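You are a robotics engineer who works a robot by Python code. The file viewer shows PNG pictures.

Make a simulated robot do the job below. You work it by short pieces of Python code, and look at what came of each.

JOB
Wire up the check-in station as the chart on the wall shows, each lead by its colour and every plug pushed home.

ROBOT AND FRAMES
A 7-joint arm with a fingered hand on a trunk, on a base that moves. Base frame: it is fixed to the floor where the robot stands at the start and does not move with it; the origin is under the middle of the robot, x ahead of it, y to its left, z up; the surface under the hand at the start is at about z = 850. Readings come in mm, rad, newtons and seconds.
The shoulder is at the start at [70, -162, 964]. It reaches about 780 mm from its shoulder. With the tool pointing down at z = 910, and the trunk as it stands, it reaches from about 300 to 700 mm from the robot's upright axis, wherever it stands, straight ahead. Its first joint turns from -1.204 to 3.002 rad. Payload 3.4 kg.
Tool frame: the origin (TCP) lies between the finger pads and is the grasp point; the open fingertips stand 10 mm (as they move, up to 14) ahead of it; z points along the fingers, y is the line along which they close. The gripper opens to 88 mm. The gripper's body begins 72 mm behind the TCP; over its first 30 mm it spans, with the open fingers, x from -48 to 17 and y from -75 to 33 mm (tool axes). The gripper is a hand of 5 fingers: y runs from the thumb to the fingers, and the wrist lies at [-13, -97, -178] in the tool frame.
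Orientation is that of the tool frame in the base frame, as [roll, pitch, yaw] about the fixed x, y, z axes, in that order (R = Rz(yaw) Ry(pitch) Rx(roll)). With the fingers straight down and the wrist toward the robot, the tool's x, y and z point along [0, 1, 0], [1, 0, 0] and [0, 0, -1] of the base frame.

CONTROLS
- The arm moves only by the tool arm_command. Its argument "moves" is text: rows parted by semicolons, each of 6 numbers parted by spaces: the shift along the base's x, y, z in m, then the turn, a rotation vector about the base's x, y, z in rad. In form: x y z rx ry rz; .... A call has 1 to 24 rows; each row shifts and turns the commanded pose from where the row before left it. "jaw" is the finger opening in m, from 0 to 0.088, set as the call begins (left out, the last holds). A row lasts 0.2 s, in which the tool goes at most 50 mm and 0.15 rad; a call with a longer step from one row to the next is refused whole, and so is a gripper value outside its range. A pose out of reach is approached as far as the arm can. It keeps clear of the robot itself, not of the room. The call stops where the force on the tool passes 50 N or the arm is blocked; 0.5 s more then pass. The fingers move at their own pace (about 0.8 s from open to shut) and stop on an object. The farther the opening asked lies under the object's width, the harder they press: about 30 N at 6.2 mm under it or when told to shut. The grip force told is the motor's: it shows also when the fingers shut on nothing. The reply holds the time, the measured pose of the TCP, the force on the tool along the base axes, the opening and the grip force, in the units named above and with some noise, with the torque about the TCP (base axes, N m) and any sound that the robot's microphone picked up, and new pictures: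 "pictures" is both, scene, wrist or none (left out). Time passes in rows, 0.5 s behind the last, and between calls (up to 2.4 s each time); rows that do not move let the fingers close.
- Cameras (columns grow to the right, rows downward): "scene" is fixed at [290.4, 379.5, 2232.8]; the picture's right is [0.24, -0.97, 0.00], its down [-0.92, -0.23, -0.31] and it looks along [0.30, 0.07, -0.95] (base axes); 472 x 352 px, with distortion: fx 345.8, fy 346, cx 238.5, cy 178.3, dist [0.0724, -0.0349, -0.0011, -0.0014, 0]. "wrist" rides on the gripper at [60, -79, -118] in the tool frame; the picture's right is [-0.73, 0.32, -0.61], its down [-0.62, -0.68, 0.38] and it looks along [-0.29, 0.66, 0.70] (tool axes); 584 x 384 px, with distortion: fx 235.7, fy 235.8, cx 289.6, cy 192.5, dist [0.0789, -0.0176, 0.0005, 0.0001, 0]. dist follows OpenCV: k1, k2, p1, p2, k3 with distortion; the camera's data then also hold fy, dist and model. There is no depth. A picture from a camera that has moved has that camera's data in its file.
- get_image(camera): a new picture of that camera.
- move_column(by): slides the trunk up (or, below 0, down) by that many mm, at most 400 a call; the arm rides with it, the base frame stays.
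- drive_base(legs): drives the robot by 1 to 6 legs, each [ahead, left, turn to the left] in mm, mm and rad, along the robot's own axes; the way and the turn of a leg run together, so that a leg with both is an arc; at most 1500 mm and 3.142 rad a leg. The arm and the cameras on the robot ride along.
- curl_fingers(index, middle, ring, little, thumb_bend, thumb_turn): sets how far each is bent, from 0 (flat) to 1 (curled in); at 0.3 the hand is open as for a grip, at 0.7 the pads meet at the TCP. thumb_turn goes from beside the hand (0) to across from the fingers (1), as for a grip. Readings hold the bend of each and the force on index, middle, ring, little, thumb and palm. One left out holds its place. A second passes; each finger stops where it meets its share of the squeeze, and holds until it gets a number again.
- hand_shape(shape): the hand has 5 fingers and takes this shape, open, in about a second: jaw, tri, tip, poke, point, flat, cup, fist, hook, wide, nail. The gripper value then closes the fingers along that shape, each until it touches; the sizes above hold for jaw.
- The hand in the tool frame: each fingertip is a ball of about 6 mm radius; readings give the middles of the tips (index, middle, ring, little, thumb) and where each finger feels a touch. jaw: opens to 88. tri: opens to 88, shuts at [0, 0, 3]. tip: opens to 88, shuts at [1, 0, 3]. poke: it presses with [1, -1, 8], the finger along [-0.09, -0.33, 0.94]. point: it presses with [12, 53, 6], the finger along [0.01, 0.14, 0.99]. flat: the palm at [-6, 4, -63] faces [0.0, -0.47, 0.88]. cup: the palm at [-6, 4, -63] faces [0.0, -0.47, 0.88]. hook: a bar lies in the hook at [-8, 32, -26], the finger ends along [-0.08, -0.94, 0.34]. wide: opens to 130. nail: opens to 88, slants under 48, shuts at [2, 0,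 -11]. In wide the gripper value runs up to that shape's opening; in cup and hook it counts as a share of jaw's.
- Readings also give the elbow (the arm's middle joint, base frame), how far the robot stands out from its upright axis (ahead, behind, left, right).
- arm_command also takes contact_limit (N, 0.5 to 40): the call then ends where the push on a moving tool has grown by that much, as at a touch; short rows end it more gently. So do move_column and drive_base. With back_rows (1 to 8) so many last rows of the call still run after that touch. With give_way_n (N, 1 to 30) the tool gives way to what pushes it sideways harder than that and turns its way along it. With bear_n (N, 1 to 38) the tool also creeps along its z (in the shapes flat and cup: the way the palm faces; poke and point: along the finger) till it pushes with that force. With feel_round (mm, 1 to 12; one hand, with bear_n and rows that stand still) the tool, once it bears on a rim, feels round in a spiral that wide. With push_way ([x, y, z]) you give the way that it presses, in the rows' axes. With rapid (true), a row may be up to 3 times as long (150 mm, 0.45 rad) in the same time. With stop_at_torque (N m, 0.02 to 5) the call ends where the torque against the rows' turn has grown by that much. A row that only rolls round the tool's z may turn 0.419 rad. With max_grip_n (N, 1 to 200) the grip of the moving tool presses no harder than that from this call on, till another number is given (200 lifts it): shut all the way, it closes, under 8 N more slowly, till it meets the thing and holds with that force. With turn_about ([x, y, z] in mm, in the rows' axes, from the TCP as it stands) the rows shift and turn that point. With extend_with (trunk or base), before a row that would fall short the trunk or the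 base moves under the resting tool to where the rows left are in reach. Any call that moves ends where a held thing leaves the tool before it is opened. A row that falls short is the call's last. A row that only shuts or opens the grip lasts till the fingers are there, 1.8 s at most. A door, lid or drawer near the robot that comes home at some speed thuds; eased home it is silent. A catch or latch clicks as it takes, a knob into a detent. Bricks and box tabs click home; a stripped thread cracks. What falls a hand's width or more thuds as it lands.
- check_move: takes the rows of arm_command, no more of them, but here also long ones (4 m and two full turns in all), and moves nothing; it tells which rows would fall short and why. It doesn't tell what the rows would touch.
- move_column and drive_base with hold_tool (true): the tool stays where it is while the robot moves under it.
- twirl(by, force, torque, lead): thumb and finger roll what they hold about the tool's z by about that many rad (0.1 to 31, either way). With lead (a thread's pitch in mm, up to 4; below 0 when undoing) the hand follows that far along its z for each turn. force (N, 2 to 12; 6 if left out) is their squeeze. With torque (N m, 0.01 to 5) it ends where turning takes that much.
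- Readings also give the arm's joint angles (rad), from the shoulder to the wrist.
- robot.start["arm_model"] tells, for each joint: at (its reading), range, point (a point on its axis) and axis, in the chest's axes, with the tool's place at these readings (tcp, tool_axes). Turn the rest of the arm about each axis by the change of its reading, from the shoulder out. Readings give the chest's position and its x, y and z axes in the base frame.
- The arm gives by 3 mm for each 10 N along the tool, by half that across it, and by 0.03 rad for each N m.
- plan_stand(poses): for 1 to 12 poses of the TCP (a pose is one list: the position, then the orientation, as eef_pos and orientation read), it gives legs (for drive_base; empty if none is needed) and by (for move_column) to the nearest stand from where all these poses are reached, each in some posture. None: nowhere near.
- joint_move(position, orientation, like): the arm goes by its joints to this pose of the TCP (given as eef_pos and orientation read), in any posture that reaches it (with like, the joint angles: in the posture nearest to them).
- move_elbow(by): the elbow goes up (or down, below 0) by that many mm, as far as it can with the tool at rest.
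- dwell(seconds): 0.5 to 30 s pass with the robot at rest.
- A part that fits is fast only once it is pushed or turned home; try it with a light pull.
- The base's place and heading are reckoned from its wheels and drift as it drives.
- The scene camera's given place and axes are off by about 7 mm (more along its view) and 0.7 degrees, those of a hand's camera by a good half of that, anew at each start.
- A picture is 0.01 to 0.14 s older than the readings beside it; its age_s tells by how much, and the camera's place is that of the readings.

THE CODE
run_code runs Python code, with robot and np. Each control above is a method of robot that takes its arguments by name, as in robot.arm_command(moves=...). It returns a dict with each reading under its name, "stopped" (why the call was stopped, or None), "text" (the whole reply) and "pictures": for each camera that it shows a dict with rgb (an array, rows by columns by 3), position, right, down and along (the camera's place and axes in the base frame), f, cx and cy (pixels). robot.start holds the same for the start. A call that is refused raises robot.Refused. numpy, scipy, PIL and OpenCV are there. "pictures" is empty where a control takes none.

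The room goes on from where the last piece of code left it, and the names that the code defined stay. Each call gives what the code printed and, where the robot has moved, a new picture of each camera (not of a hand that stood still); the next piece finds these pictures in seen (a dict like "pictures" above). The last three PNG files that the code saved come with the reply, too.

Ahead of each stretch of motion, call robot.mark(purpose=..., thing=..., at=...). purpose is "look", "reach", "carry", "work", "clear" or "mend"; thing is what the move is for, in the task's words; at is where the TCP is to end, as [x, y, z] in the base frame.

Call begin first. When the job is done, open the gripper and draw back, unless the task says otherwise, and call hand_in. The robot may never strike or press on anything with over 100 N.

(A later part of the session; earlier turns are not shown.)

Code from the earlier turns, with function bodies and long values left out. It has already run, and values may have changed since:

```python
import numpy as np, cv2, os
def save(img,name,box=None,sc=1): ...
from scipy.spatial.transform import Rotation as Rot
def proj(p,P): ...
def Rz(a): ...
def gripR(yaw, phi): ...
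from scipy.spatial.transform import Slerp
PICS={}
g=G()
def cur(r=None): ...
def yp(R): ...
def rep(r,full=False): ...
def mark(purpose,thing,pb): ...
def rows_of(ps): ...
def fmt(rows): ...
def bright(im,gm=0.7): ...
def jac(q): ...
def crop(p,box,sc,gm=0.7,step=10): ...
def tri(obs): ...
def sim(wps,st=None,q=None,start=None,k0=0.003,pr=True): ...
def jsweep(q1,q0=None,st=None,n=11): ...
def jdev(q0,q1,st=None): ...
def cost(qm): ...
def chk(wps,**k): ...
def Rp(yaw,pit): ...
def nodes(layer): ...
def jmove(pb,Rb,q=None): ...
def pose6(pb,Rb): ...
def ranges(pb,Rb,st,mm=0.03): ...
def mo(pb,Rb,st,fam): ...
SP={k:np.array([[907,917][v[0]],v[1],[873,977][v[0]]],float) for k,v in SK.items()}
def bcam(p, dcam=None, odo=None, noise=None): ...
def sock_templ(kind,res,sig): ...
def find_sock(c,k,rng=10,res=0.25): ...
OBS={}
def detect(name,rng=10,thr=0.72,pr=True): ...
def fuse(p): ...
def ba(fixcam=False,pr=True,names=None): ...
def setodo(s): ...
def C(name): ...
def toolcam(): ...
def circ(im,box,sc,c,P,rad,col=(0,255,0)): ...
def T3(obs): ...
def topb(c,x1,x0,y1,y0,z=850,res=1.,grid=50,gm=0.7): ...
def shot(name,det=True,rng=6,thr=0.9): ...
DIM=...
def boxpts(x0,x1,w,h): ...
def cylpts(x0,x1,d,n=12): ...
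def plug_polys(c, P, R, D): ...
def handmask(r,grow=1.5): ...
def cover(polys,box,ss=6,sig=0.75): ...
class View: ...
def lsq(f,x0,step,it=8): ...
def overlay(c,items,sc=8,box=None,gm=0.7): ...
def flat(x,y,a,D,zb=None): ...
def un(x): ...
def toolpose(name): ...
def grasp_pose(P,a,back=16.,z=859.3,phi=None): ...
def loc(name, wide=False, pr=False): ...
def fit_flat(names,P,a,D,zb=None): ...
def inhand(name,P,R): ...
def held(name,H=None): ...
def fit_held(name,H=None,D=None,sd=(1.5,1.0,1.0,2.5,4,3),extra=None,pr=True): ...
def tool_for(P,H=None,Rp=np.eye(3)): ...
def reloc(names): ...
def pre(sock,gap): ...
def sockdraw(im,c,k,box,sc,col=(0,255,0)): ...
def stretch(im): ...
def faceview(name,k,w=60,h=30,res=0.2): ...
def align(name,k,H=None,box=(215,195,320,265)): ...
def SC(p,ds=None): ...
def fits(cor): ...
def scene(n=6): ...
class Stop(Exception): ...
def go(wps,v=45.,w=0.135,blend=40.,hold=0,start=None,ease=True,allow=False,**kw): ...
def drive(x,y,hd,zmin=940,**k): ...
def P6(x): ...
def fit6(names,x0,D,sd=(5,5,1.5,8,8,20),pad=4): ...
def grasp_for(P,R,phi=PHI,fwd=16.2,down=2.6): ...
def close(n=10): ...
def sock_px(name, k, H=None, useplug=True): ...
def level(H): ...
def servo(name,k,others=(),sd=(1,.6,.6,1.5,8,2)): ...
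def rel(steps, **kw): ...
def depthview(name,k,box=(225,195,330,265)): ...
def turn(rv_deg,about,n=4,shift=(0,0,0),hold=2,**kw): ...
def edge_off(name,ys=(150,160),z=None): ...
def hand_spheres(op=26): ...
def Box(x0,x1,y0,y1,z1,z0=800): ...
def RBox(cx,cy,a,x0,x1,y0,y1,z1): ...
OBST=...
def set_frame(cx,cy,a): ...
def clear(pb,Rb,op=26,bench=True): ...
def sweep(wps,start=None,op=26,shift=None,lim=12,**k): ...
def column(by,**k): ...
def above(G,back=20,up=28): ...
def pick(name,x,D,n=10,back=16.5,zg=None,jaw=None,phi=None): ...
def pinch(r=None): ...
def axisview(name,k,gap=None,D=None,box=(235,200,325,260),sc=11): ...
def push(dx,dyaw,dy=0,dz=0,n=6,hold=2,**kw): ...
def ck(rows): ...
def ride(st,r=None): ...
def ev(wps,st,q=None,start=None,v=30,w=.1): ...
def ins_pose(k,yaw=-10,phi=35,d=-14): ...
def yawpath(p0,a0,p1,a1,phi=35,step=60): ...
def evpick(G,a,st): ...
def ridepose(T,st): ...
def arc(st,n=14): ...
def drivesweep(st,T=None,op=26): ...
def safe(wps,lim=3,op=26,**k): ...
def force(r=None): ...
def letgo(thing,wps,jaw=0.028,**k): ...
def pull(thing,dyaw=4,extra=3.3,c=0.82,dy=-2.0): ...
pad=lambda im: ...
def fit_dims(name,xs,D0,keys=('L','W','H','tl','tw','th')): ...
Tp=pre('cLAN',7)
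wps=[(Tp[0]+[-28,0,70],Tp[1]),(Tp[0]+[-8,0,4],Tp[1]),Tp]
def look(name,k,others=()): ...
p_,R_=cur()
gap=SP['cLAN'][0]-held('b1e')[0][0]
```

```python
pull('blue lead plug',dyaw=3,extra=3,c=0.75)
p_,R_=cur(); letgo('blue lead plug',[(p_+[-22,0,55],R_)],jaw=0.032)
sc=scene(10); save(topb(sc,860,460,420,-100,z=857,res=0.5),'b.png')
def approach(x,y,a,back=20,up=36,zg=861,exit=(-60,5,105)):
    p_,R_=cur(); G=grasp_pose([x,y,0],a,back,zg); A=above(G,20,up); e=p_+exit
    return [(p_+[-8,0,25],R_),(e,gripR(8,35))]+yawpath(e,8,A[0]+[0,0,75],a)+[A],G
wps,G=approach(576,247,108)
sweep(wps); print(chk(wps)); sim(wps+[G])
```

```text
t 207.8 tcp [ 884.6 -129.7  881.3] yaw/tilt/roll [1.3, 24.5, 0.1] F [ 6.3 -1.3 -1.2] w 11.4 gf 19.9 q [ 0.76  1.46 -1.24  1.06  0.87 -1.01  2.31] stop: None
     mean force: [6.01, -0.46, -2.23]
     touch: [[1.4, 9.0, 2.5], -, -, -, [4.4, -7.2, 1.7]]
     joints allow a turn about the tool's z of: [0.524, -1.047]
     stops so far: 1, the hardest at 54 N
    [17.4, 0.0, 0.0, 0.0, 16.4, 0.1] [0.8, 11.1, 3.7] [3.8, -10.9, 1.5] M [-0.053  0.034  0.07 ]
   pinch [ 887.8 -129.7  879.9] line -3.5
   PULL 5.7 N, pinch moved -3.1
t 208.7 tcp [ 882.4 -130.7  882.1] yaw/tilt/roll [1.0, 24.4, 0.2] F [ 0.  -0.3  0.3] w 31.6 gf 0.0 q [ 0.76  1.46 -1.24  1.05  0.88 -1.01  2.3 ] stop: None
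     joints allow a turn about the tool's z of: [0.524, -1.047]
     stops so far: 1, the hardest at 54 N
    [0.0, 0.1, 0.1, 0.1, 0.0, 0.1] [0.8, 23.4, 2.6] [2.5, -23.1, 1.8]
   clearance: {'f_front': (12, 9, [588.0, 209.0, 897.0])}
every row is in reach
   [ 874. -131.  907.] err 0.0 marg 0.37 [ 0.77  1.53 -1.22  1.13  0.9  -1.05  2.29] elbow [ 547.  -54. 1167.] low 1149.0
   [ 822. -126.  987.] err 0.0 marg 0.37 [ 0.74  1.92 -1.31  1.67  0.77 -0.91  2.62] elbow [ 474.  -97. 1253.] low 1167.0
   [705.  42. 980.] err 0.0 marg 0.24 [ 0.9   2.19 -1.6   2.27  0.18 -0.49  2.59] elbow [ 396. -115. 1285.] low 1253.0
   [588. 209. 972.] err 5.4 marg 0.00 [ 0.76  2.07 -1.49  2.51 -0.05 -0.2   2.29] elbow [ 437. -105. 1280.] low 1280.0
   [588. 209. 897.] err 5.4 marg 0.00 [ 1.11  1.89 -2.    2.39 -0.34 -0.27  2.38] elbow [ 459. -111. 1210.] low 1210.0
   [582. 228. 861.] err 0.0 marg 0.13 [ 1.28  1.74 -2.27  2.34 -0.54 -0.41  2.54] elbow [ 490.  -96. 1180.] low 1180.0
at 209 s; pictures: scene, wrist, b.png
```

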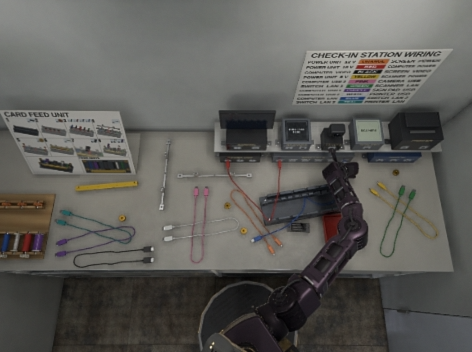

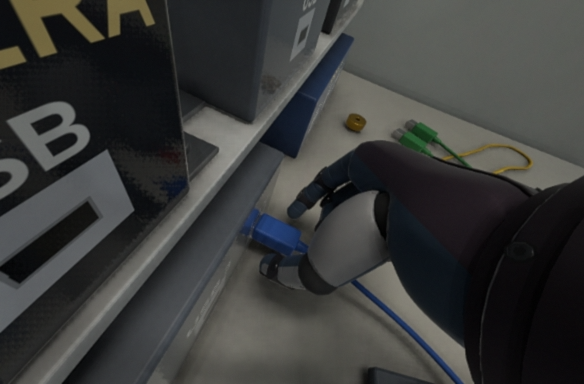

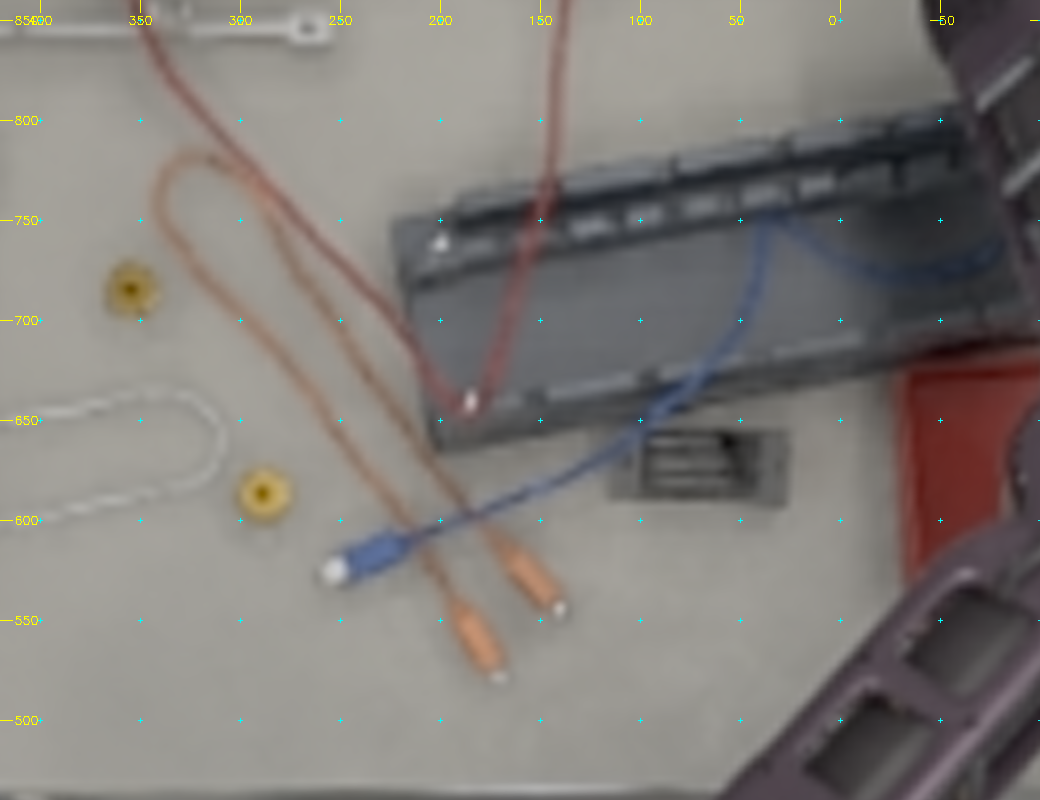

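```python
p_,R_=cur(); G=grasp_pose([578,246,0],110,20,860); A=above(G,12,36); e=p_+[-60,5,100]
wps=[(p_+[-8,0,25],R_),(e,gripR(8,35)),(np.array([690,70,975.]),gripR(62,35)),(A[0]+[0,0,50],A[1]),A]
safe(wps+[G],op=32); sim(wps+[G])
mark('reach','blue lead plug',G[0]); go(wps,hold=1)
shot('b2a',det=False); c=C('b2a'); print(proj(c,[[578,246,857]]))
x,e=fit_flat(['b2a'],[578,246,0],110,DIM['l']); print(x,e)
save(overlay(c,[flat(*x,DIM['l'])+(DIM['l'],)]),'a.png')
```

```text
clearance: {'f_front': (9, 9, [588.0, 218.0, 890.0]), 'f_plate': (10, 9, [585.0, 227.0, 860.0])}
   [ 874. -131.  907.] err 0.0 marg 0.37 [ 0.77  1.53 -1.22  1.13  0.9  -1.05  2.29] elbow [ 547.  -54. 1167.] low 1149.0
   [ 822. -126.  982.] err 0.0 marg 0.37 [ 0.74  1.92 -1.32  1.67  0.76 -0.9   2.63] elbow [ 476.  -96. 1252.] low 1167.0
   [690.  70. 975.] err 0.0 marg 0.16 [ 0.91  2.18 -1.62  2.35  0.12 -0.53  2.6 ] elbow [ 399. -116. 1281.] low 1252.0
   [589. 216. 946.] err 0.0 marg 0.04 [ 0.81  1.98 -1.59  2.48 -0.13 -0.22  2.3 ] elbow [ 455. -105. 1255.] low 1255.0
   [589. 216. 896.] err 0.0 marg 0.04 [ 1.06  1.86 -1.94  2.38 -0.35 -0.26  2.39] elbow [ 469. -106. 1210.] low 1210.0
   [585. 227. 860.] err 0.0 marg 0.14 [ 1.23  1.74 -2.21  2.31 -0.57 -0.36  2.56] elbow [ 493.  -95. 1182.] low 1182.0
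t 213.1 tcp [588.4 217.5 896.5] yaw/tilt/roll [110.1, 34.9, -0.1] F [0.4 0.8 1.1] w 32.6 gf 0.0 q [ 1.02  1.84 -1.91  2.39 -0.34 -0.3   2.38] stop: None
     joints allow a turn about the tool's z of: [0.349, -0.698]
     stops so far: 1, the hardest at 54 N
[[247.25319244 248.62646322]]
[576.7208728  247.3164276  113.61930236] 0.572268051007778
at 213 s; pictures: scene, wrist, a.png
```

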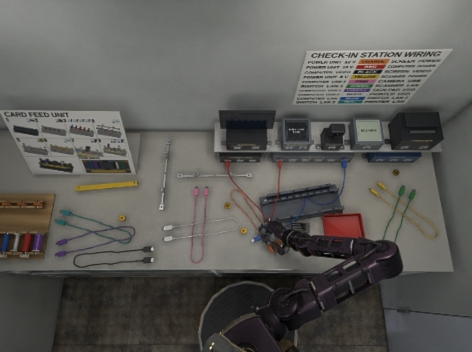

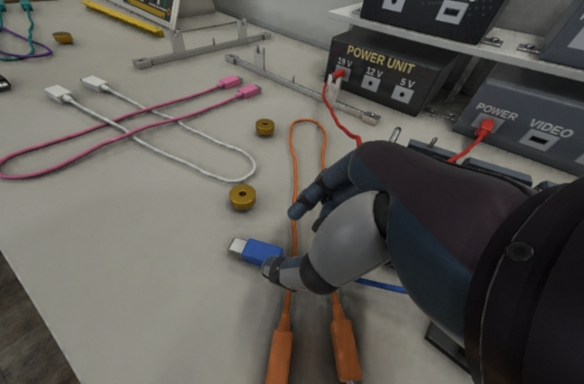

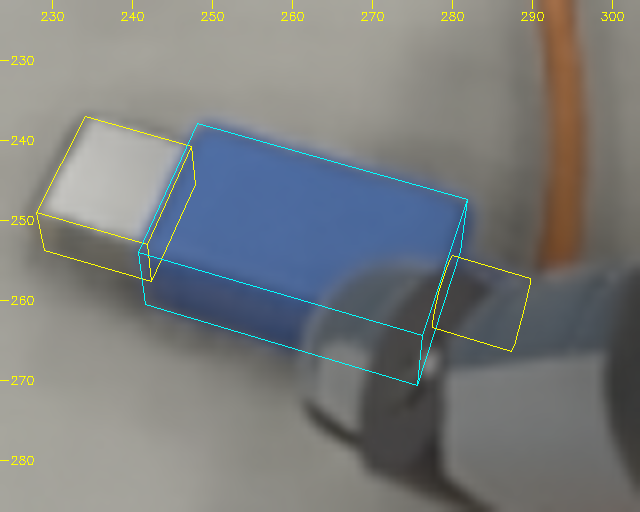

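```python
G=grasp_pose([x[0],x[1],0],x[2],20,859.8,37); assert sweep([G],op=32)>3
im=pick('b2a',x,DIM['l'],n=18,back=20,zg=859.8,phi=37)
print(pinch()); save(im,'a.png')
p_,R_=cur()
wps=[(p_+[-3,3,40],R_),(np.array([640,130,985.]),gripR(75,35)),(np.array([770,-130,1010.]),gripR(5,35))]
sweep(wps,op=15); print(chk(wps)); sim(wps)
```

```text
clearance: {'f_front': (9, 9, [588.0, 220.0, 889.0]), 'f_plate': (7, 12, [585.0, 229.0, 860.0])}
t 214.4 tcp [585.4 228.8 859.7] yaw/tilt/roll [113.7, 36.8, 0.1] F [-0.3  0.2  0.7] w 32.6 gf 0.0 q [ 1.27  1.73 -2.23  2.28 -0.64 -0.26  2.62] stop: None
     touch: [[-3.6, 23.3, 8.9], -, -, -, -]
     joints allow a turn about the tool's z of: [2.269, 0.0]
     stops so far: 1, the hardest at 54 N
t 215.2 tcp [585.5 229.1 859.8] yaw/tilt/roll [113.8, 36.8, 0.0] F [0.5 0.4 0.2] w 18.1 gf 0.1 q [ 1.27  1.73 -2.23  2.28 -0.63 -0.26  2.62] stop: None
     mean force: [0.03, 0.01, 0.57]
     touch: [[-4.4, 15.2, 10.0], -, -, -, -]
     joints allow a turn about the tool's z of: [2.269, 0.0]
     stops so far: 1, the hardest at 54 N
    [0.6, 0.1, 0.1, 0.1, 0.0, 0.0] [0.5, 13.3, 3.4] [-0.3, -17.5, 1.7]
b2a_g  PU19(-0.8,0.8|0.49) PU12(0.5,0.0|0.98) PU5(0.5,0.0|0.98) cPOW(0.8,0.5|0.68)
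   held: change [ 0.2 -0.4  0.1  0.1  3.6 -0.8] rms 0.58 front [20.5  0.8 -4.7] rpy [-0.   5.4 -0.8]
(array([582.88676312, 229.68875059, 857.82018985]), array([-27.5215275 , -13.92600845,   0.89543996]))
   clearance: {'f_front': (9, 14, [585.0, 229.0, 860.0]), 'f_plate': (6, 12, [585.0, 229.0, 860.0]), 'f_pinFL': (11, 9, [595.0, 210.0, 918.0])}
would fall short: row 6 (row 6: joint 4 at its end (1 is at the shoulder); short by 18.0 mm and 0.087 rad; another posture of the arm reaches the last pose; with extend_w
   [582. 232. 900.] err 0.0 marg 0.14 [ 1.04  1.82 -1.91  2.38 -0.36 -0.22  2.39] elbow [ 479. -102. 1207.] low 1180.0
   [640. 130. 985.] err 9.6 marg 0.00 [ 0.9   2.21 -1.61  2.51  0.05 -0.51  2.52] elbow [ 391. -115. 1288.] low 1207.0
   [ 770. -130. 1010.] err 9.6 marg 0.00 [ 0.85  2.08 -1.39  1.89  0.75 -1.    2.68] elbow [ 430. -109. 1277.] low 1277.0
at 215 s; pictures: scene, wrist, a.png
```

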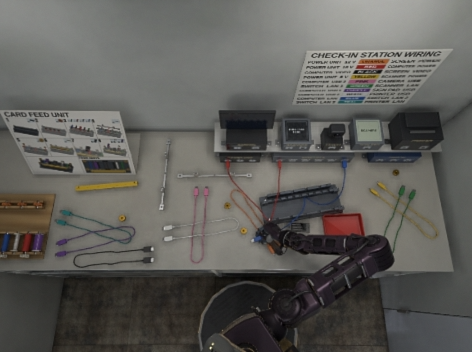

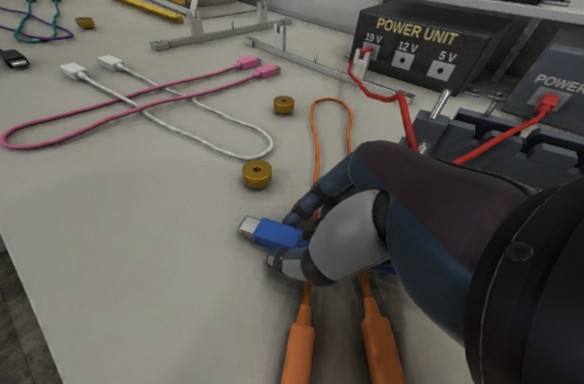

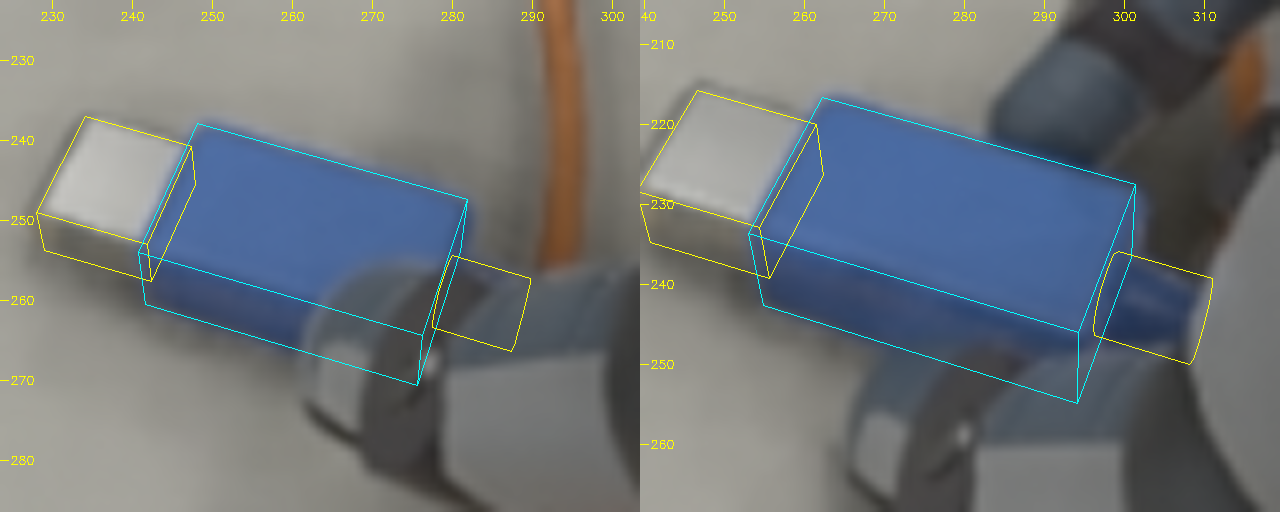

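```python
r=rel([(0,0,0.5),(0,0,0),(0,0,0),(0,0,0)],jaw=0.0,max_grip_n=18)
shot('b2a_g',rng=5); loc('b2a_g')
H=fit_held('b2a_g',g.H,sd=(2,2.5,.6,2,2,4)); g.H=g.H0=level(H); print(pinch())
save(overlay(C('b2a_g'),[held('b2a_g',H)+(g.D,)]),'a.png')
p_,R_=cur()
wps=[(p_+[-1,3,45],R_),(np.array([610,215,950.]),gripR(105,35)),(np.array([700,90,980.]),gripR(62,35)),(np.array([770,-130,1010.]),gripR(5,35))]
sweep(wps,op=15); print(chk(wps)); sim(wps)
```

```text
t 216.5 tcp [585.4 228.9 859.9] yaw/tilt/roll [113.8, 36.8, 0.1] F [0.2 0.6 1.6] w 9.1 gf 8.2 q [ 1.27  1.73 -2.22  2.28 -0.63 -0.26  2.61] stop: None
     mean force: [0.05, -0.05, 1.28]
     touch: [[0.7, 5.7, 4.0], -, -, -, [-0.6, -11.0, 3.5]]
     joints allow a turn about the tool's z of: [2.269, 0.0]
     stops so far: 1, the hardest at 54 N
    [7.9, 0.0, 0.0, 0.0, 9.6, 0.0] [1.7, 8.9, 3.8] [-0.4, -13.8, 2.4]
b2a_g  PU19(-0.8,0.8|0.46) PU12(0.5,0.0|0.98) PU5(0.5,0.0|0.98) cPOW(0.8,0.5|0.68)
   held: change [ 0.2  2.1  0.1 -0.9  1.4  0.9] rms 0.60 front [20.8  3.1 -4.9] rpy [-0.8  6.8  0.1]
(array([582.20402439, 230.05653438, 857.81389947]), array([-19.75949038, -11.45487415,  -0.09164073]))
   clearance: {'f_front': (9, 14, [585.0, 229.0, 860.0]), 'f_plate': (7, 12, [585.0, 229.0, 860.0]), 'f_pinFL': (11, 12, [590.0, 228.0, 913.0])}
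every row is in reach
   [584. 232. 905.] err 0.0 marg 0.13 [ 1.    1.83 -1.85  2.38 -0.31 -0.21  2.37] elbow [ 478. -102. 1211.] low 1180.0
   [610. 215. 950.] err 0.0 marg 0.05 [ 0.8   1.96 -1.54  2.46 -0.04 -0.28  2.3 ] elbow [ 460. -104. 1254.] low 1211.0
   [700.  90. 980.] err 0.0 marg 0.05 [ 0.89  2.13 -1.54  2.37  0.21 -0.6   2.55] elbow [ 415. -113. 1277.] low 1254.0
   [ 770. -130. 1010.] err 0.0 marg 0.15 [ 0.85  2.08 -1.39  1.89  0.75 -1.    2.68] elbow [ 430. -109. 1277.] low 1276.0
at 217 s; pictures: scene, wrist, a.png
```

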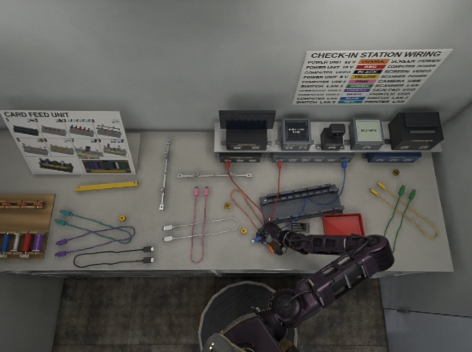

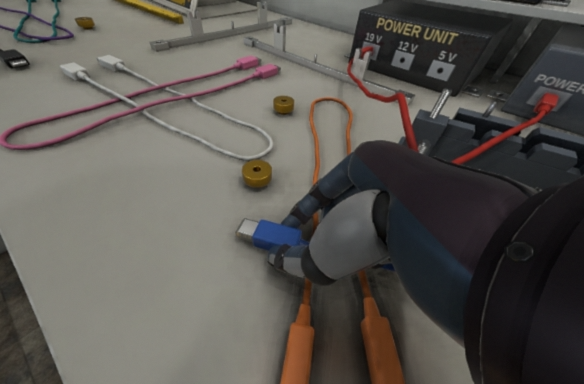

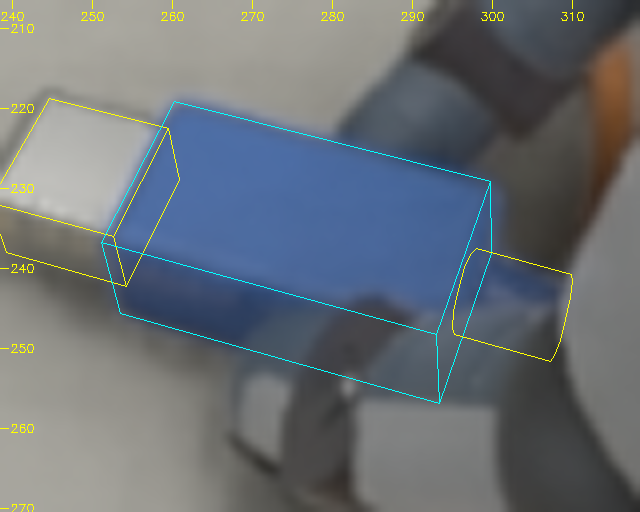

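```python
mark('carry','blue lead plug',[870,-330,881])
wps=[(p_+[-1,3,45],R_),(np.array([610,215,950.]),gripR(105,35)),(np.array([700,90,985.]),gripR(62,35)),(np.array([775,-130,1015.]),gripR(5,35))]
safe(wps,op=15); go(wps,v=42,blend=25)
st=(183,65,36); assert drivesweep(st,op=15)>15; drive(*st)
shot('b2b',rng=10,thr=0.85); reloc(['b2b']); H=fit_held('b2b',g.H0,sd=(1,1.5,.6,1.5,8,3)); print(pinch())
sc=scene(8); save(topb(sc,960,460,260,-520,z=855,res=0.7),'b.png')
save(cv2.resize(bright(PICS['b2b']['rgb']).astype(np.uint8),None,fx=2,fy=2,interpolation=cv2.INTER_CUBIC),'a.png')
```

```text
clearance: {'f_front': (9, 14, [585.0, 229.0, 860.0]), 'f_plate': (7, 12, [585.0, 229.0, 860.0]), 'f_pinFL': (11, 12, [590.0, 228.0, 913.0])}
t 220.3 tcp [ 775. -131. 1015.] yaw/tilt/roll [5.0, 35.0, 0.0] F [ 0.2 -0.1 -0.2] w 9.6 gf 8.2 q [ 0.77  2.09 -1.32  1.89  0.78 -0.99  2.69] stop: None
     touch: [[0.9, 5.2, 3.9], -, -, -, [1.1, -9.5, 1.9]]
     joints allow a turn about the tool's z of: [2.094, -3.142]
     stops so far: 1, the hardest at 54 N
   drive: clearance (91, 'f_pinRR', 16, [775.0, -131.0, 1015.0]) base x max 187 hand [[775.0, -131.0, 1015.0], [772.0, -238.0, 1015.0], [770.0, -330.0, 1015.0]]
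t 222.3 tcp [ 766.6 -333.2 1013.4] yaw/tilt/roll [4.3, 35.0, 0.0] F [-0.4 -0.4 -1.1] w 10.1 gf 8.2 q [ 0.77  2.09 -1.32  1.89  0.78 -1.    2.7 ] stop: None
     touch: [[1.6, 5.1, 4.2], -, -, -, [0.3, -10.8, 1.9]]
     stops so far: 1, the hardest at 54 N
   stand [ 183.7   61.1   35.2 1187.3]
b2b  LAN1(-0.8,-1.8|0.97) LAN2(-1.2,-1.8|0.95) LAN3(-1.8,-1.8|0.95) prUSB(-1.2,-1.2|0.98) prLAN(-1.5,-1.2|0.98)
   odo -0.09 [3.9 1.1 0. ] rms 0.33
   held: change [ 0.1  0.3  0.2 -0.1 -5.5 -0.5] rms 0.65 front [21.   3.2 -3.4] rpy [-0.2  1.3 -0.3]
(array([ 769.7660127 , -329.38839809, 1011.62436555]), array([-4.23368941, 23.54868017,  0.73180346]))
at 223 s; pictures: scene, wrist, b.png, a.png
```

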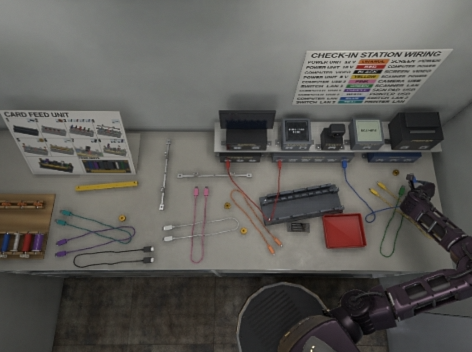

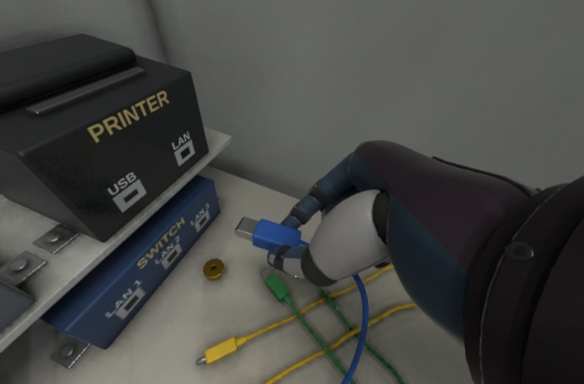

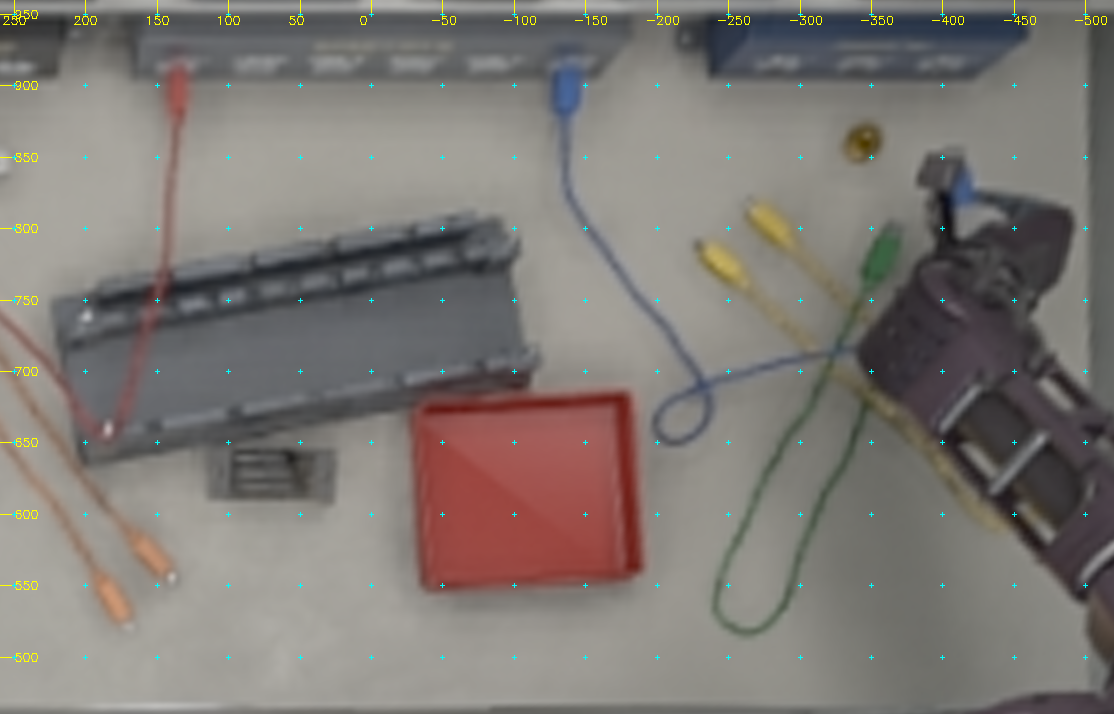

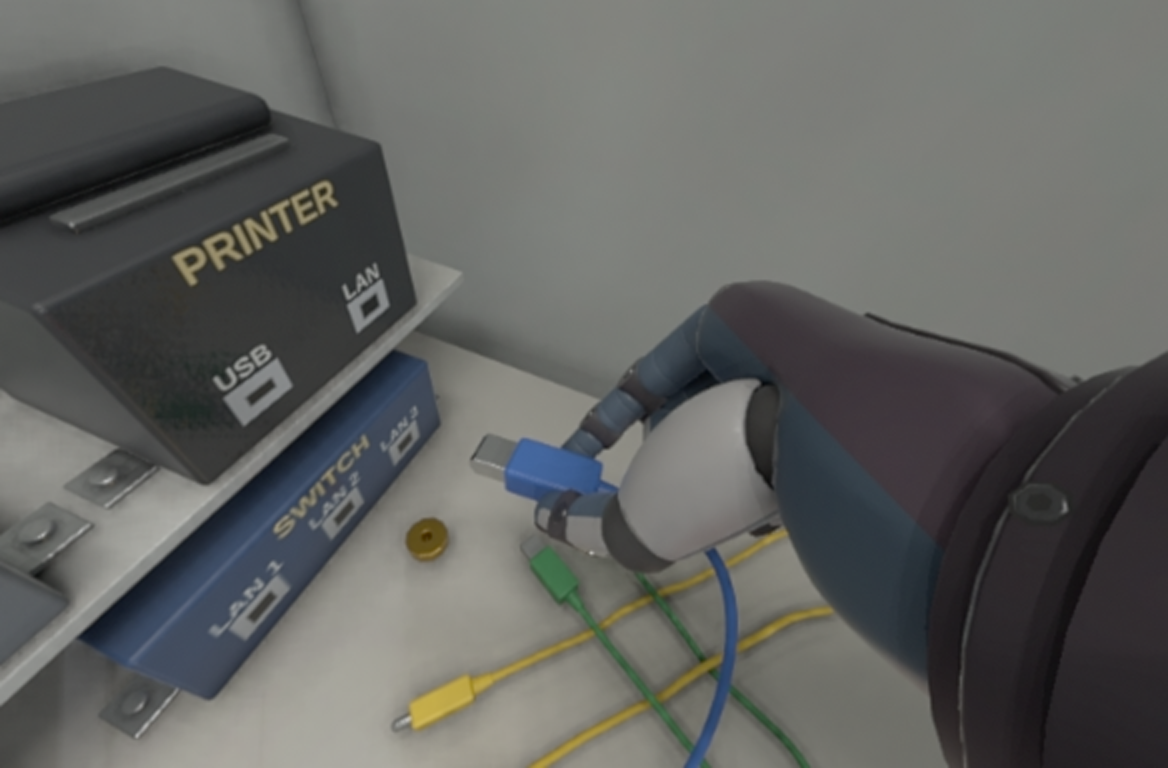

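```python
g.H=g.H0=level(H)
OBST['nut1']=RBox(860,-345,0,-12,12,-12,12,864)
def topre(k,gap=7,v=32,high=(-28,0,70),op=14,lim=3):
    Tp=pre(k,gap); print('   pre',Tp[0].round(1),yp(Tp[1]))
    wps=[(Tp[0]+high,Tp[1]),(Tp[0]+[-8,0,3],Tp[1]),(Tp[0]+[0.5,0,-0.3],Tp[1])]
    safe(wps+[(Tp[0]+[gap+g.D['tl']+2,0,0],Rz(np.radians(-4))@Tp[1])],op=op,blend=14,lim=lim); go(wps,v=v,blend=14,hold=1)
topre('LAN2')
save(look('b2c','LAN2',('LAN1','LAN3')),'a.png'); print(pinch())
```

```text
pre [ 865.8 -333.6  878.5] (np.float64(0.3), np.float64(36.3), np.float64(-0.0))
   clearance: {'switch': (10, 16, [886.0, -334.0, 879.0]), 'nut1': (6, 0, [871.0, -334.0, 878.0])}
t 224.7 tcp [ 867.2 -333.3  879.6] yaw/tilt/roll [0.5, 36.2, -0.0] F [-0.  -0.5 -0.2] w 8.5 gf 8.2 q [ 0.7   1.55 -1.36  1.26  0.66 -0.89  2.76] stop: None
     touch: [[0.6, 6.3, 4.3], -, -, -, [1.5, -9.9, 2.9]]
     joints allow a turn about the tool's z of: [1.222, -0.873]
     stops so far: 1, the hardest at 54 N
b2c  LAN1(-0.2,2.8|0.94) LAN2(0.5,2.8|0.75) LAN3(1.2,3.0|0.88) prUSB(0.5,1.0|0.95)
   held: change [ 0.6 -0.2  0.5  0.2  2.4 -1.2] rms 0.54 front [21.5  2.8 -3.5] rpy [ 0.2  3.8 -1.5]
    LAN2 d[ 0.1 -0.8] R2 0.81 LAN1 d[ 0.2 -1.6] R2 0.93 LAN3 d[-0.2 -0.7] R2 0.93
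   loc b2c [-0.9  0.5 -0.3] [-0.11 -0.01 -0.  ] rms 0.45
   tip - socket [-6.6  0.8  0.2] rpy [ 0.2  2.6 -1. ]
(array([ 869.58713484, -330.9772353 ,  878.2882239 ]), array([-2.55013211, 22.47801076,  1.49861889]))
at 225 s; pictures: scene, wrist, a.png
```

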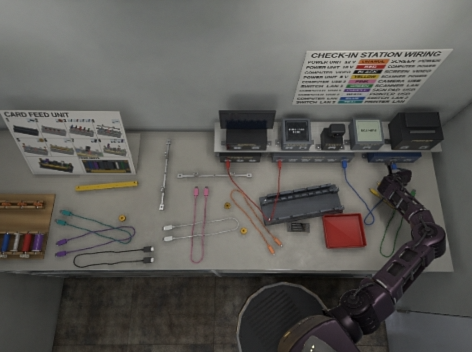

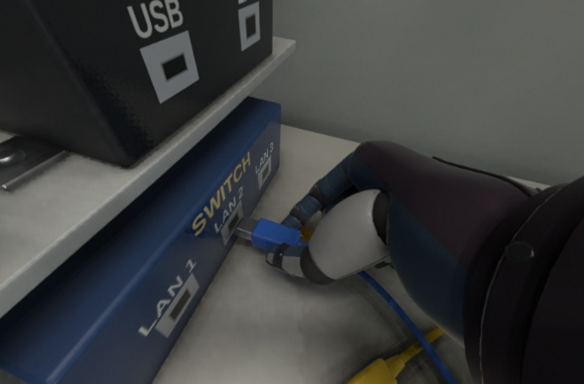

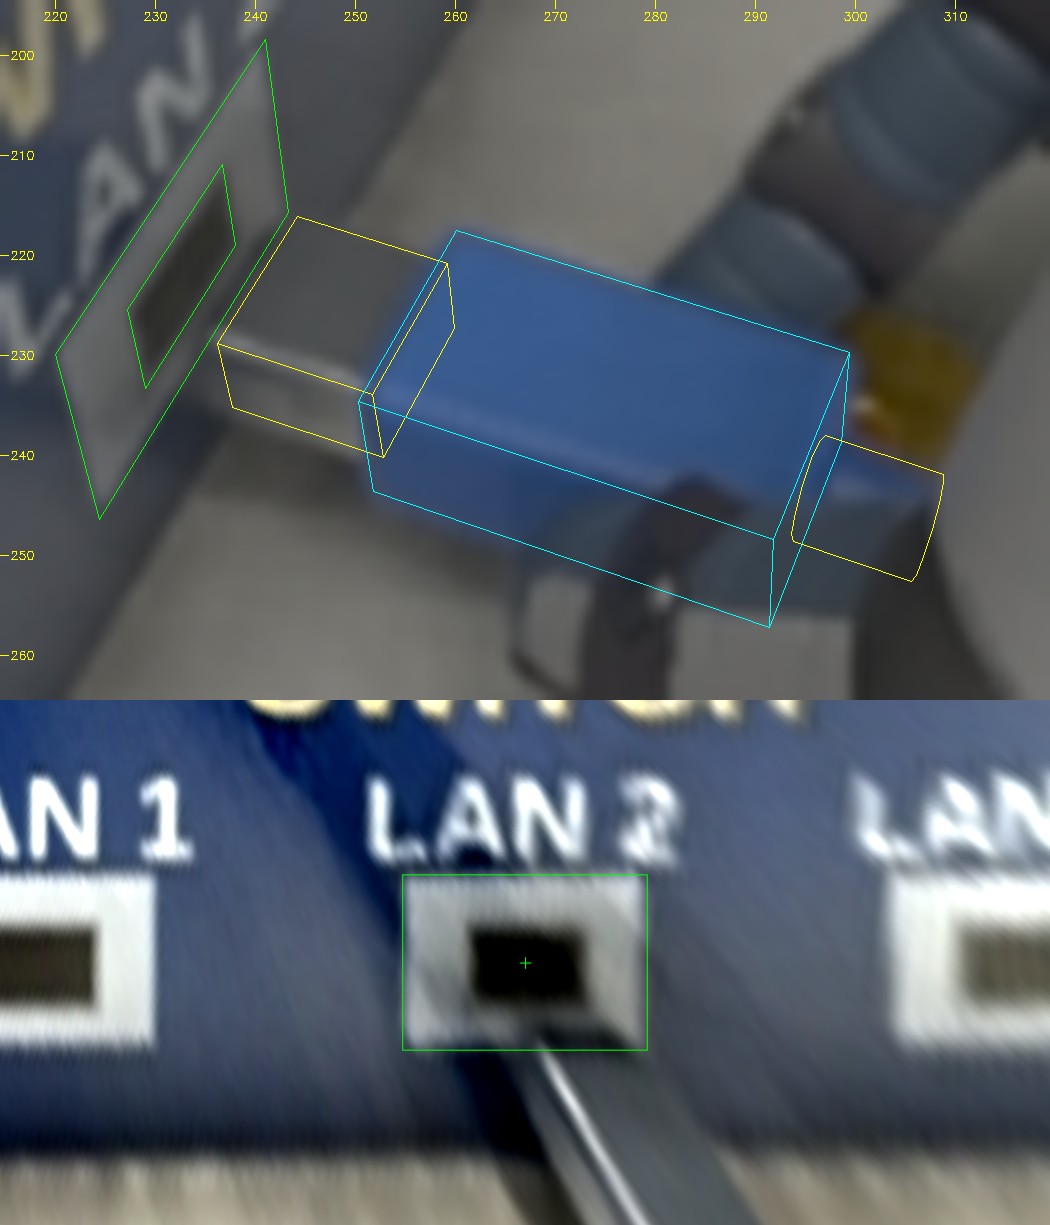

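```python
def enter(k,name,thing,off=(0,0),yaw=-1.,lim=5,gain=0.8,depth=10.5):
    P,R=held(name); tip=P+R[:,0]*g.D['tl']; d=SP[k]-tip+[0,off[0],off[1]]; e=Rot.from_matrix(R).as_euler('xyz',degrees=True)
    rv=np.array([0,-e[1]*gain,(yaw-e[2])*gain]); rv[np.abs(rv)<0.8]=0
    p1,R1=cur(); tp,_=toolpose(name); tip=tip+p1-tp
    Rr=Rot.from_rotvec(np.radians(rv)).as_matrix(); p2=tip+Rr@(p1-tip)+[d[0]-2.5,d[1],d[2]]; sl=Slerp([0,1],Rot.from_matrix([R1,Rr@R1]))
    ps=[(p1+(p2-p1)*t,sl(t)) for t in (0,.5,1)]; n=int(round((depth+2.5)/1.6))
    ps+=[(p2+[1.6*i,0,0],sl(1)) for i in range(1,n+1)]
    mark('work',thing,p2+[2.5+g.D['tl'],0,0]); print('   corr',d.round(1),rv.round(1))
    r=rep(robot.arm_command(moves=fmt(rows_of(ps)),contact_limit=lim))
    nm=name+'_e'; shot(nm,det=False); OBS[nm]={}; PICS[nm]['nz']=PICS[name].get('nz')
    H=fit_held(nm,g.H,D=dict(g.D,tl=2),sd=(2,.6,.6,1.5,4,2),pr=False); Pn,Rn=held(nm,H); gap=SP[k][0]-Pn[0]
    print('   gap %.1f depth %.1f'%(gap,g.D['tl']-gap),'off',(Pn-SP[k])[1:].round(1),'rpy',Rot.from_matrix(Rn).as_euler('xyz',degrees=True).round(1),'pinch',pinch()[0].round(1))
    g.gap=gap; g.nz=PICS[name].get('nz'); return axisview(nm,k,gap,box=(225,195,315,260),sc=8)
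def home(k,name,F=11,dyaw=-4,grip=20,c=0.75):
    d=g.gap+(F+force()[0])*c
    r=push(d,dyaw,dy=1.3,dz=-0.4,n=8,hold=2,max_grip_n=grip,jaw=0.0); g.snap='snap' in r['text'] or 'click' in r['text']
    shot(name,det=False); OBS[name]={}; PICS[name]['nz']=g.nz
    return axisview(name,k,0,box=(225,195,315,260),sc=8)
a=enter('LAN2','b2c','blue lead plug into SWITCH LAN 2',off=(-0.2,0))
if g.D['tl']-g.gap>3.5: a=np.hstack([a,home('LAN2','b2d')])
save(a,'a.png')
```

```text
corr [ 6.6 -1.  -0.2] [ 0.  -2.1  0. ]
t 227.1 tcp [ 877.4 -333.5  879.3] yaw/tilt/roll [0.5, 38.3, 0.1] F [-0.  -0.1  0.4] w 8.4 gf 18.1 q [ 0.7   1.52 -1.35  1.2   0.64 -0.86  2.78] stop: stopped in row 9: the force on the tool changed by as much as was asked; the commanded pose now lies on the row's line, as far along as the tool got
     touch: [[0.9, 6.6, 2.9], -, -, -, [0.2, -11.6, 2.3]]
     joints allow a turn about the tool's z of: [1.047, -0.698]
     stops so far: 1, the hardest at 54 N
     stopped in row 9: the force on the tool changed by as much as was asked; the commanded pose now lies on the row's line, as far along as the tool got
   gap 9.1 depth 2.2 off [1. 0.] rpy [-0.3  1.2  0.4] pinch [ 880.2 -331.3  877.6]
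at 227 s; pictures: scene, wrist, a.png
```

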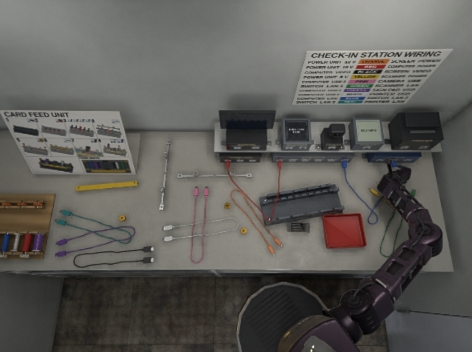

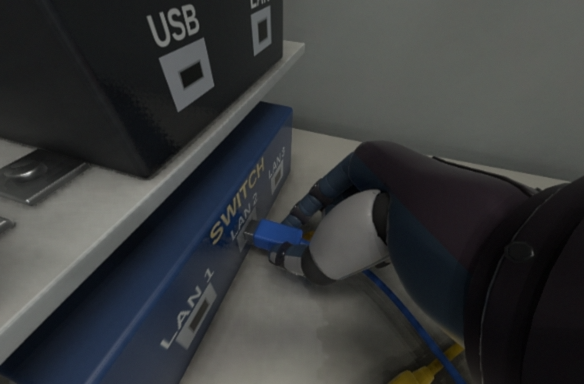

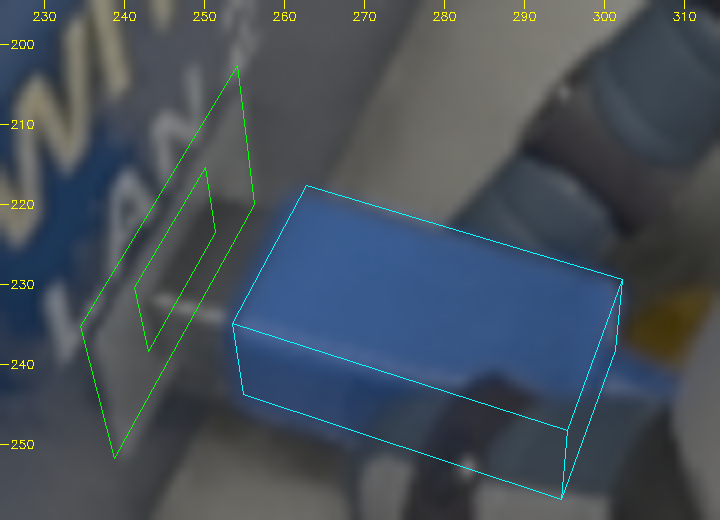

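```python
def feed(k,name,dy=0,dz=0,lim=7,n=7):
    r=rel([(1.4,dy/2,dz/2)]*2+[(1.4,0.1,0)]*(n-2),contact_limit=lim)
    shot(name,det=False); OBS[name]={}; PICS[name]['nz']=g.nz
    H=fit_held(name,g.H,D=dict(g.D,tl=2),sd=(2,.6,.6,1.5,4,2),pr=False); Pn,Rn=held(name,H); g.gap=gap=SP[k][0]-Pn[0]
    print('   gap %.1f depth %.1f'%(gap,g.D['tl']-gap),'off',(Pn-SP[k])[1:].round(1),'rpy',Rot.from_matrix(Rn).as_euler('xyz',degrees=True).round(1),'pinch',pinch()[0].round(1))
    return axisview(name,k,gap,box=(225,195,315,260),sc=8)
a=feed('LAN2','b2e',dy=-0.5,dz=0.3)
if g.D['tl']-g.gap>4.2: a=np.hstack([a,home('LAN2','b2f')])
save(a,'a.png')
```

```text
t 229.0 tcp [ 881.  -334.9  879. ] yaw/tilt/roll [0.5, 38.2, -0.1] F [-3.7  0.5 -0.8] w 7.7 gf 17.7 q [ 0.7   1.5  -1.34  1.17  0.65 -0.86  2.75] stop: stopped in row 7: the force on the tool changed by as much as was asked; the commanded pose now lies on the row's line, as far along as the tool got
     touch: [[0.8, 5.7, 4.8], -, -, -, [-0.2, -9.4, 1.8]]
     joints allow a turn about the tool's z of: [1.047, -0.698]
     stops so far: 1, the hardest at 54 N
     stopped in row 7: the force on the tool changed by as much as was asked; the commanded pose now lies on the row's line, as far along as the tool got
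    [17.5, 0.0, 0.1, 0.1, 17.7, 0.0] [1.7, 8.9, 3.8] [-1.3, -12.9, 1.5]
   gap 6.2 depth 5.1 off [ 0.5 -0.4] rpy [-0.9  2.4  2. ] pinch [ 882.8 -332.9  877. ]
t 231.0 tcp [ 887.4 -333.8  881. ] yaw/tilt/roll [-3.8, 38.2, -0.1] F [-15.5   2.7   1.1] w 8.4 gf 19.9 q [ 0.74  1.44 -1.32  1.09  0.67 -0.92  2.72] stop: None
     mean force: [-15.85, -1.51, 2.17]
     touch: [[0.6, 6.1, 3.6], -, -, -, [-2.9, -11.0, 2.0]]
     joints allow a turn about the tool's z of: [0.873, -1.047]
     heard: snap
     stops so far: 1, the hardest at 54 N
    [19.1, 0.0, 0.0, 0.0, 21.9, 0.1] [0.8, 9.0, 3.2] [-2.2, -13.2, 1.5] M [0.039 0.031 0.02 ]
   pinch [ 888.4 -331.8  878.7] line 5.0
at 231 s; pictures: scene, wrist, a.png
```

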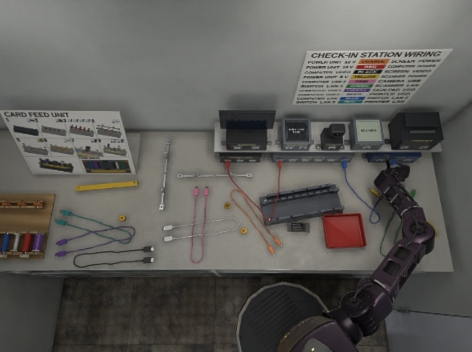

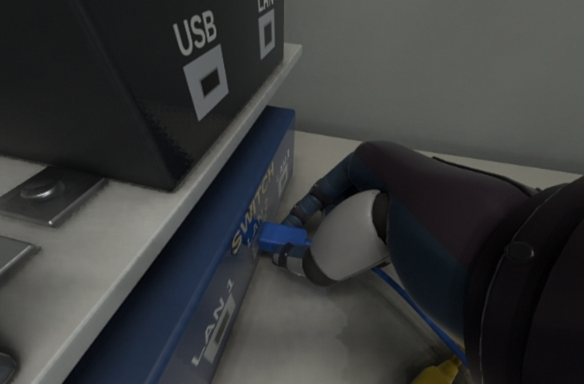

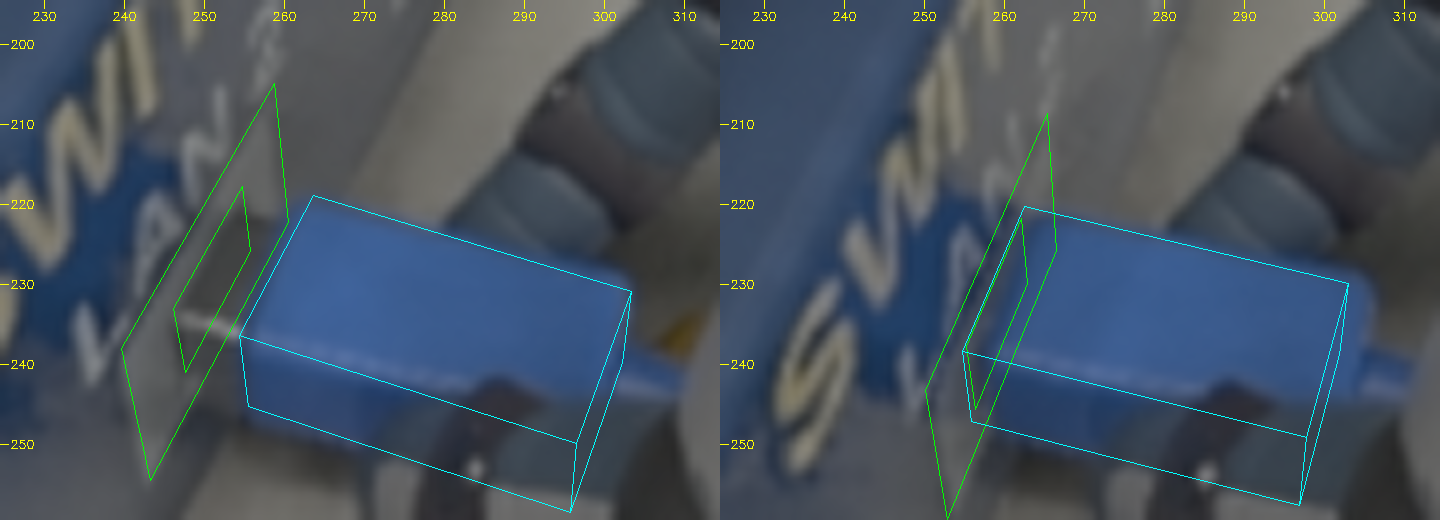

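```python
pull('blue lead plug',dyaw=3.5,extra=2.5,c=0.72)
p_,R_=cur(); letgo('blue lead plug',[(p_+[-22,0,55],R_)],jaw=0.030)
def seat(name,k,others=()):
    shot(name,rng=4,thr=0.9); OBS[name]={a:b for a,b in OBS[name].items() if a!=k}; loc(name)
    D=dict(g.D,tl=0.5); x,e=fit6([name],np.r_[SP[k]-[1,0,0],0,0,0],D,sd=(4,1,1,2,2,2),pad=3); print('   seat',k,(x-np.r_[SP[k],0,0,0]).round(1),round(e,2))
    return axisview(name,k,0,box=(220,190,320,260),sc=9)
save(seat('b2g','LAN2'),'a.png')
c=C('b2b'); save(crop(c,[250,250,440,384],6),'b.png')
```

```text
t 232.4 tcp [ 884.3 -333.   878.4] yaw/tilt/roll [0.1, 38.6, 0.1] F [5.3 0.4 0.7] w 8.3 gf 19.7 q [ 0.7   1.5  -1.34  1.18  0.64 -0.87  2.78] stop: None
     mean force: [3.51, 1.2, 1.18]
     touch: [[0.6, 5.8, 3.3], -, -, -, [2.6, -10.0, 1.5]]
     joints allow a turn about the tool's z of: [1.047, -0.698]
     stops so far: 1, the hardest at 54 N
    [18.1, 0.1, 0.1, 0.0, 19.1, 0.1] [0.7, 7.7, 3.2] [2.7, -14.8, 1.2] M [-0.005 -0.061  0.05 ]
   pinch [ 887.  -329.5  877.7] line -0.7
   PULL 3.7 N, pinch moved -1.4
t 233.3 tcp [ 882.  -333.9  878. ] yaw/tilt/roll [-0.2, 38.6, -0.0] F [ 0.6  0.3 -0.5] w 31.4 gf 0.0 q [ 0.7   1.5  -1.34  1.17  0.64 -0.87  2.77] stop: None
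     joints allow a turn about the tool's z of: [1.047, -0.698]
     stops so far: 1, the hardest at 54 N
    [0.1, 0.0, 0.1, 0.0, 0.0, 0.0] [-0.1, 20.9, 3.1] [1.3, -23.3, 2.0]
b2g  LAN1(0.5,1.0|0.93) LAN2(1.2,1.5|0.24) LAN3(1.2,1.5|0.84) prUSB(0.5,0.0|0.96)
   seat LAN2 [-1.4 -0.1 -0.2  1.  -0.1 -0.2] 0.5
at 233 s; pictures: scene, wrist, a.png, b.png
```

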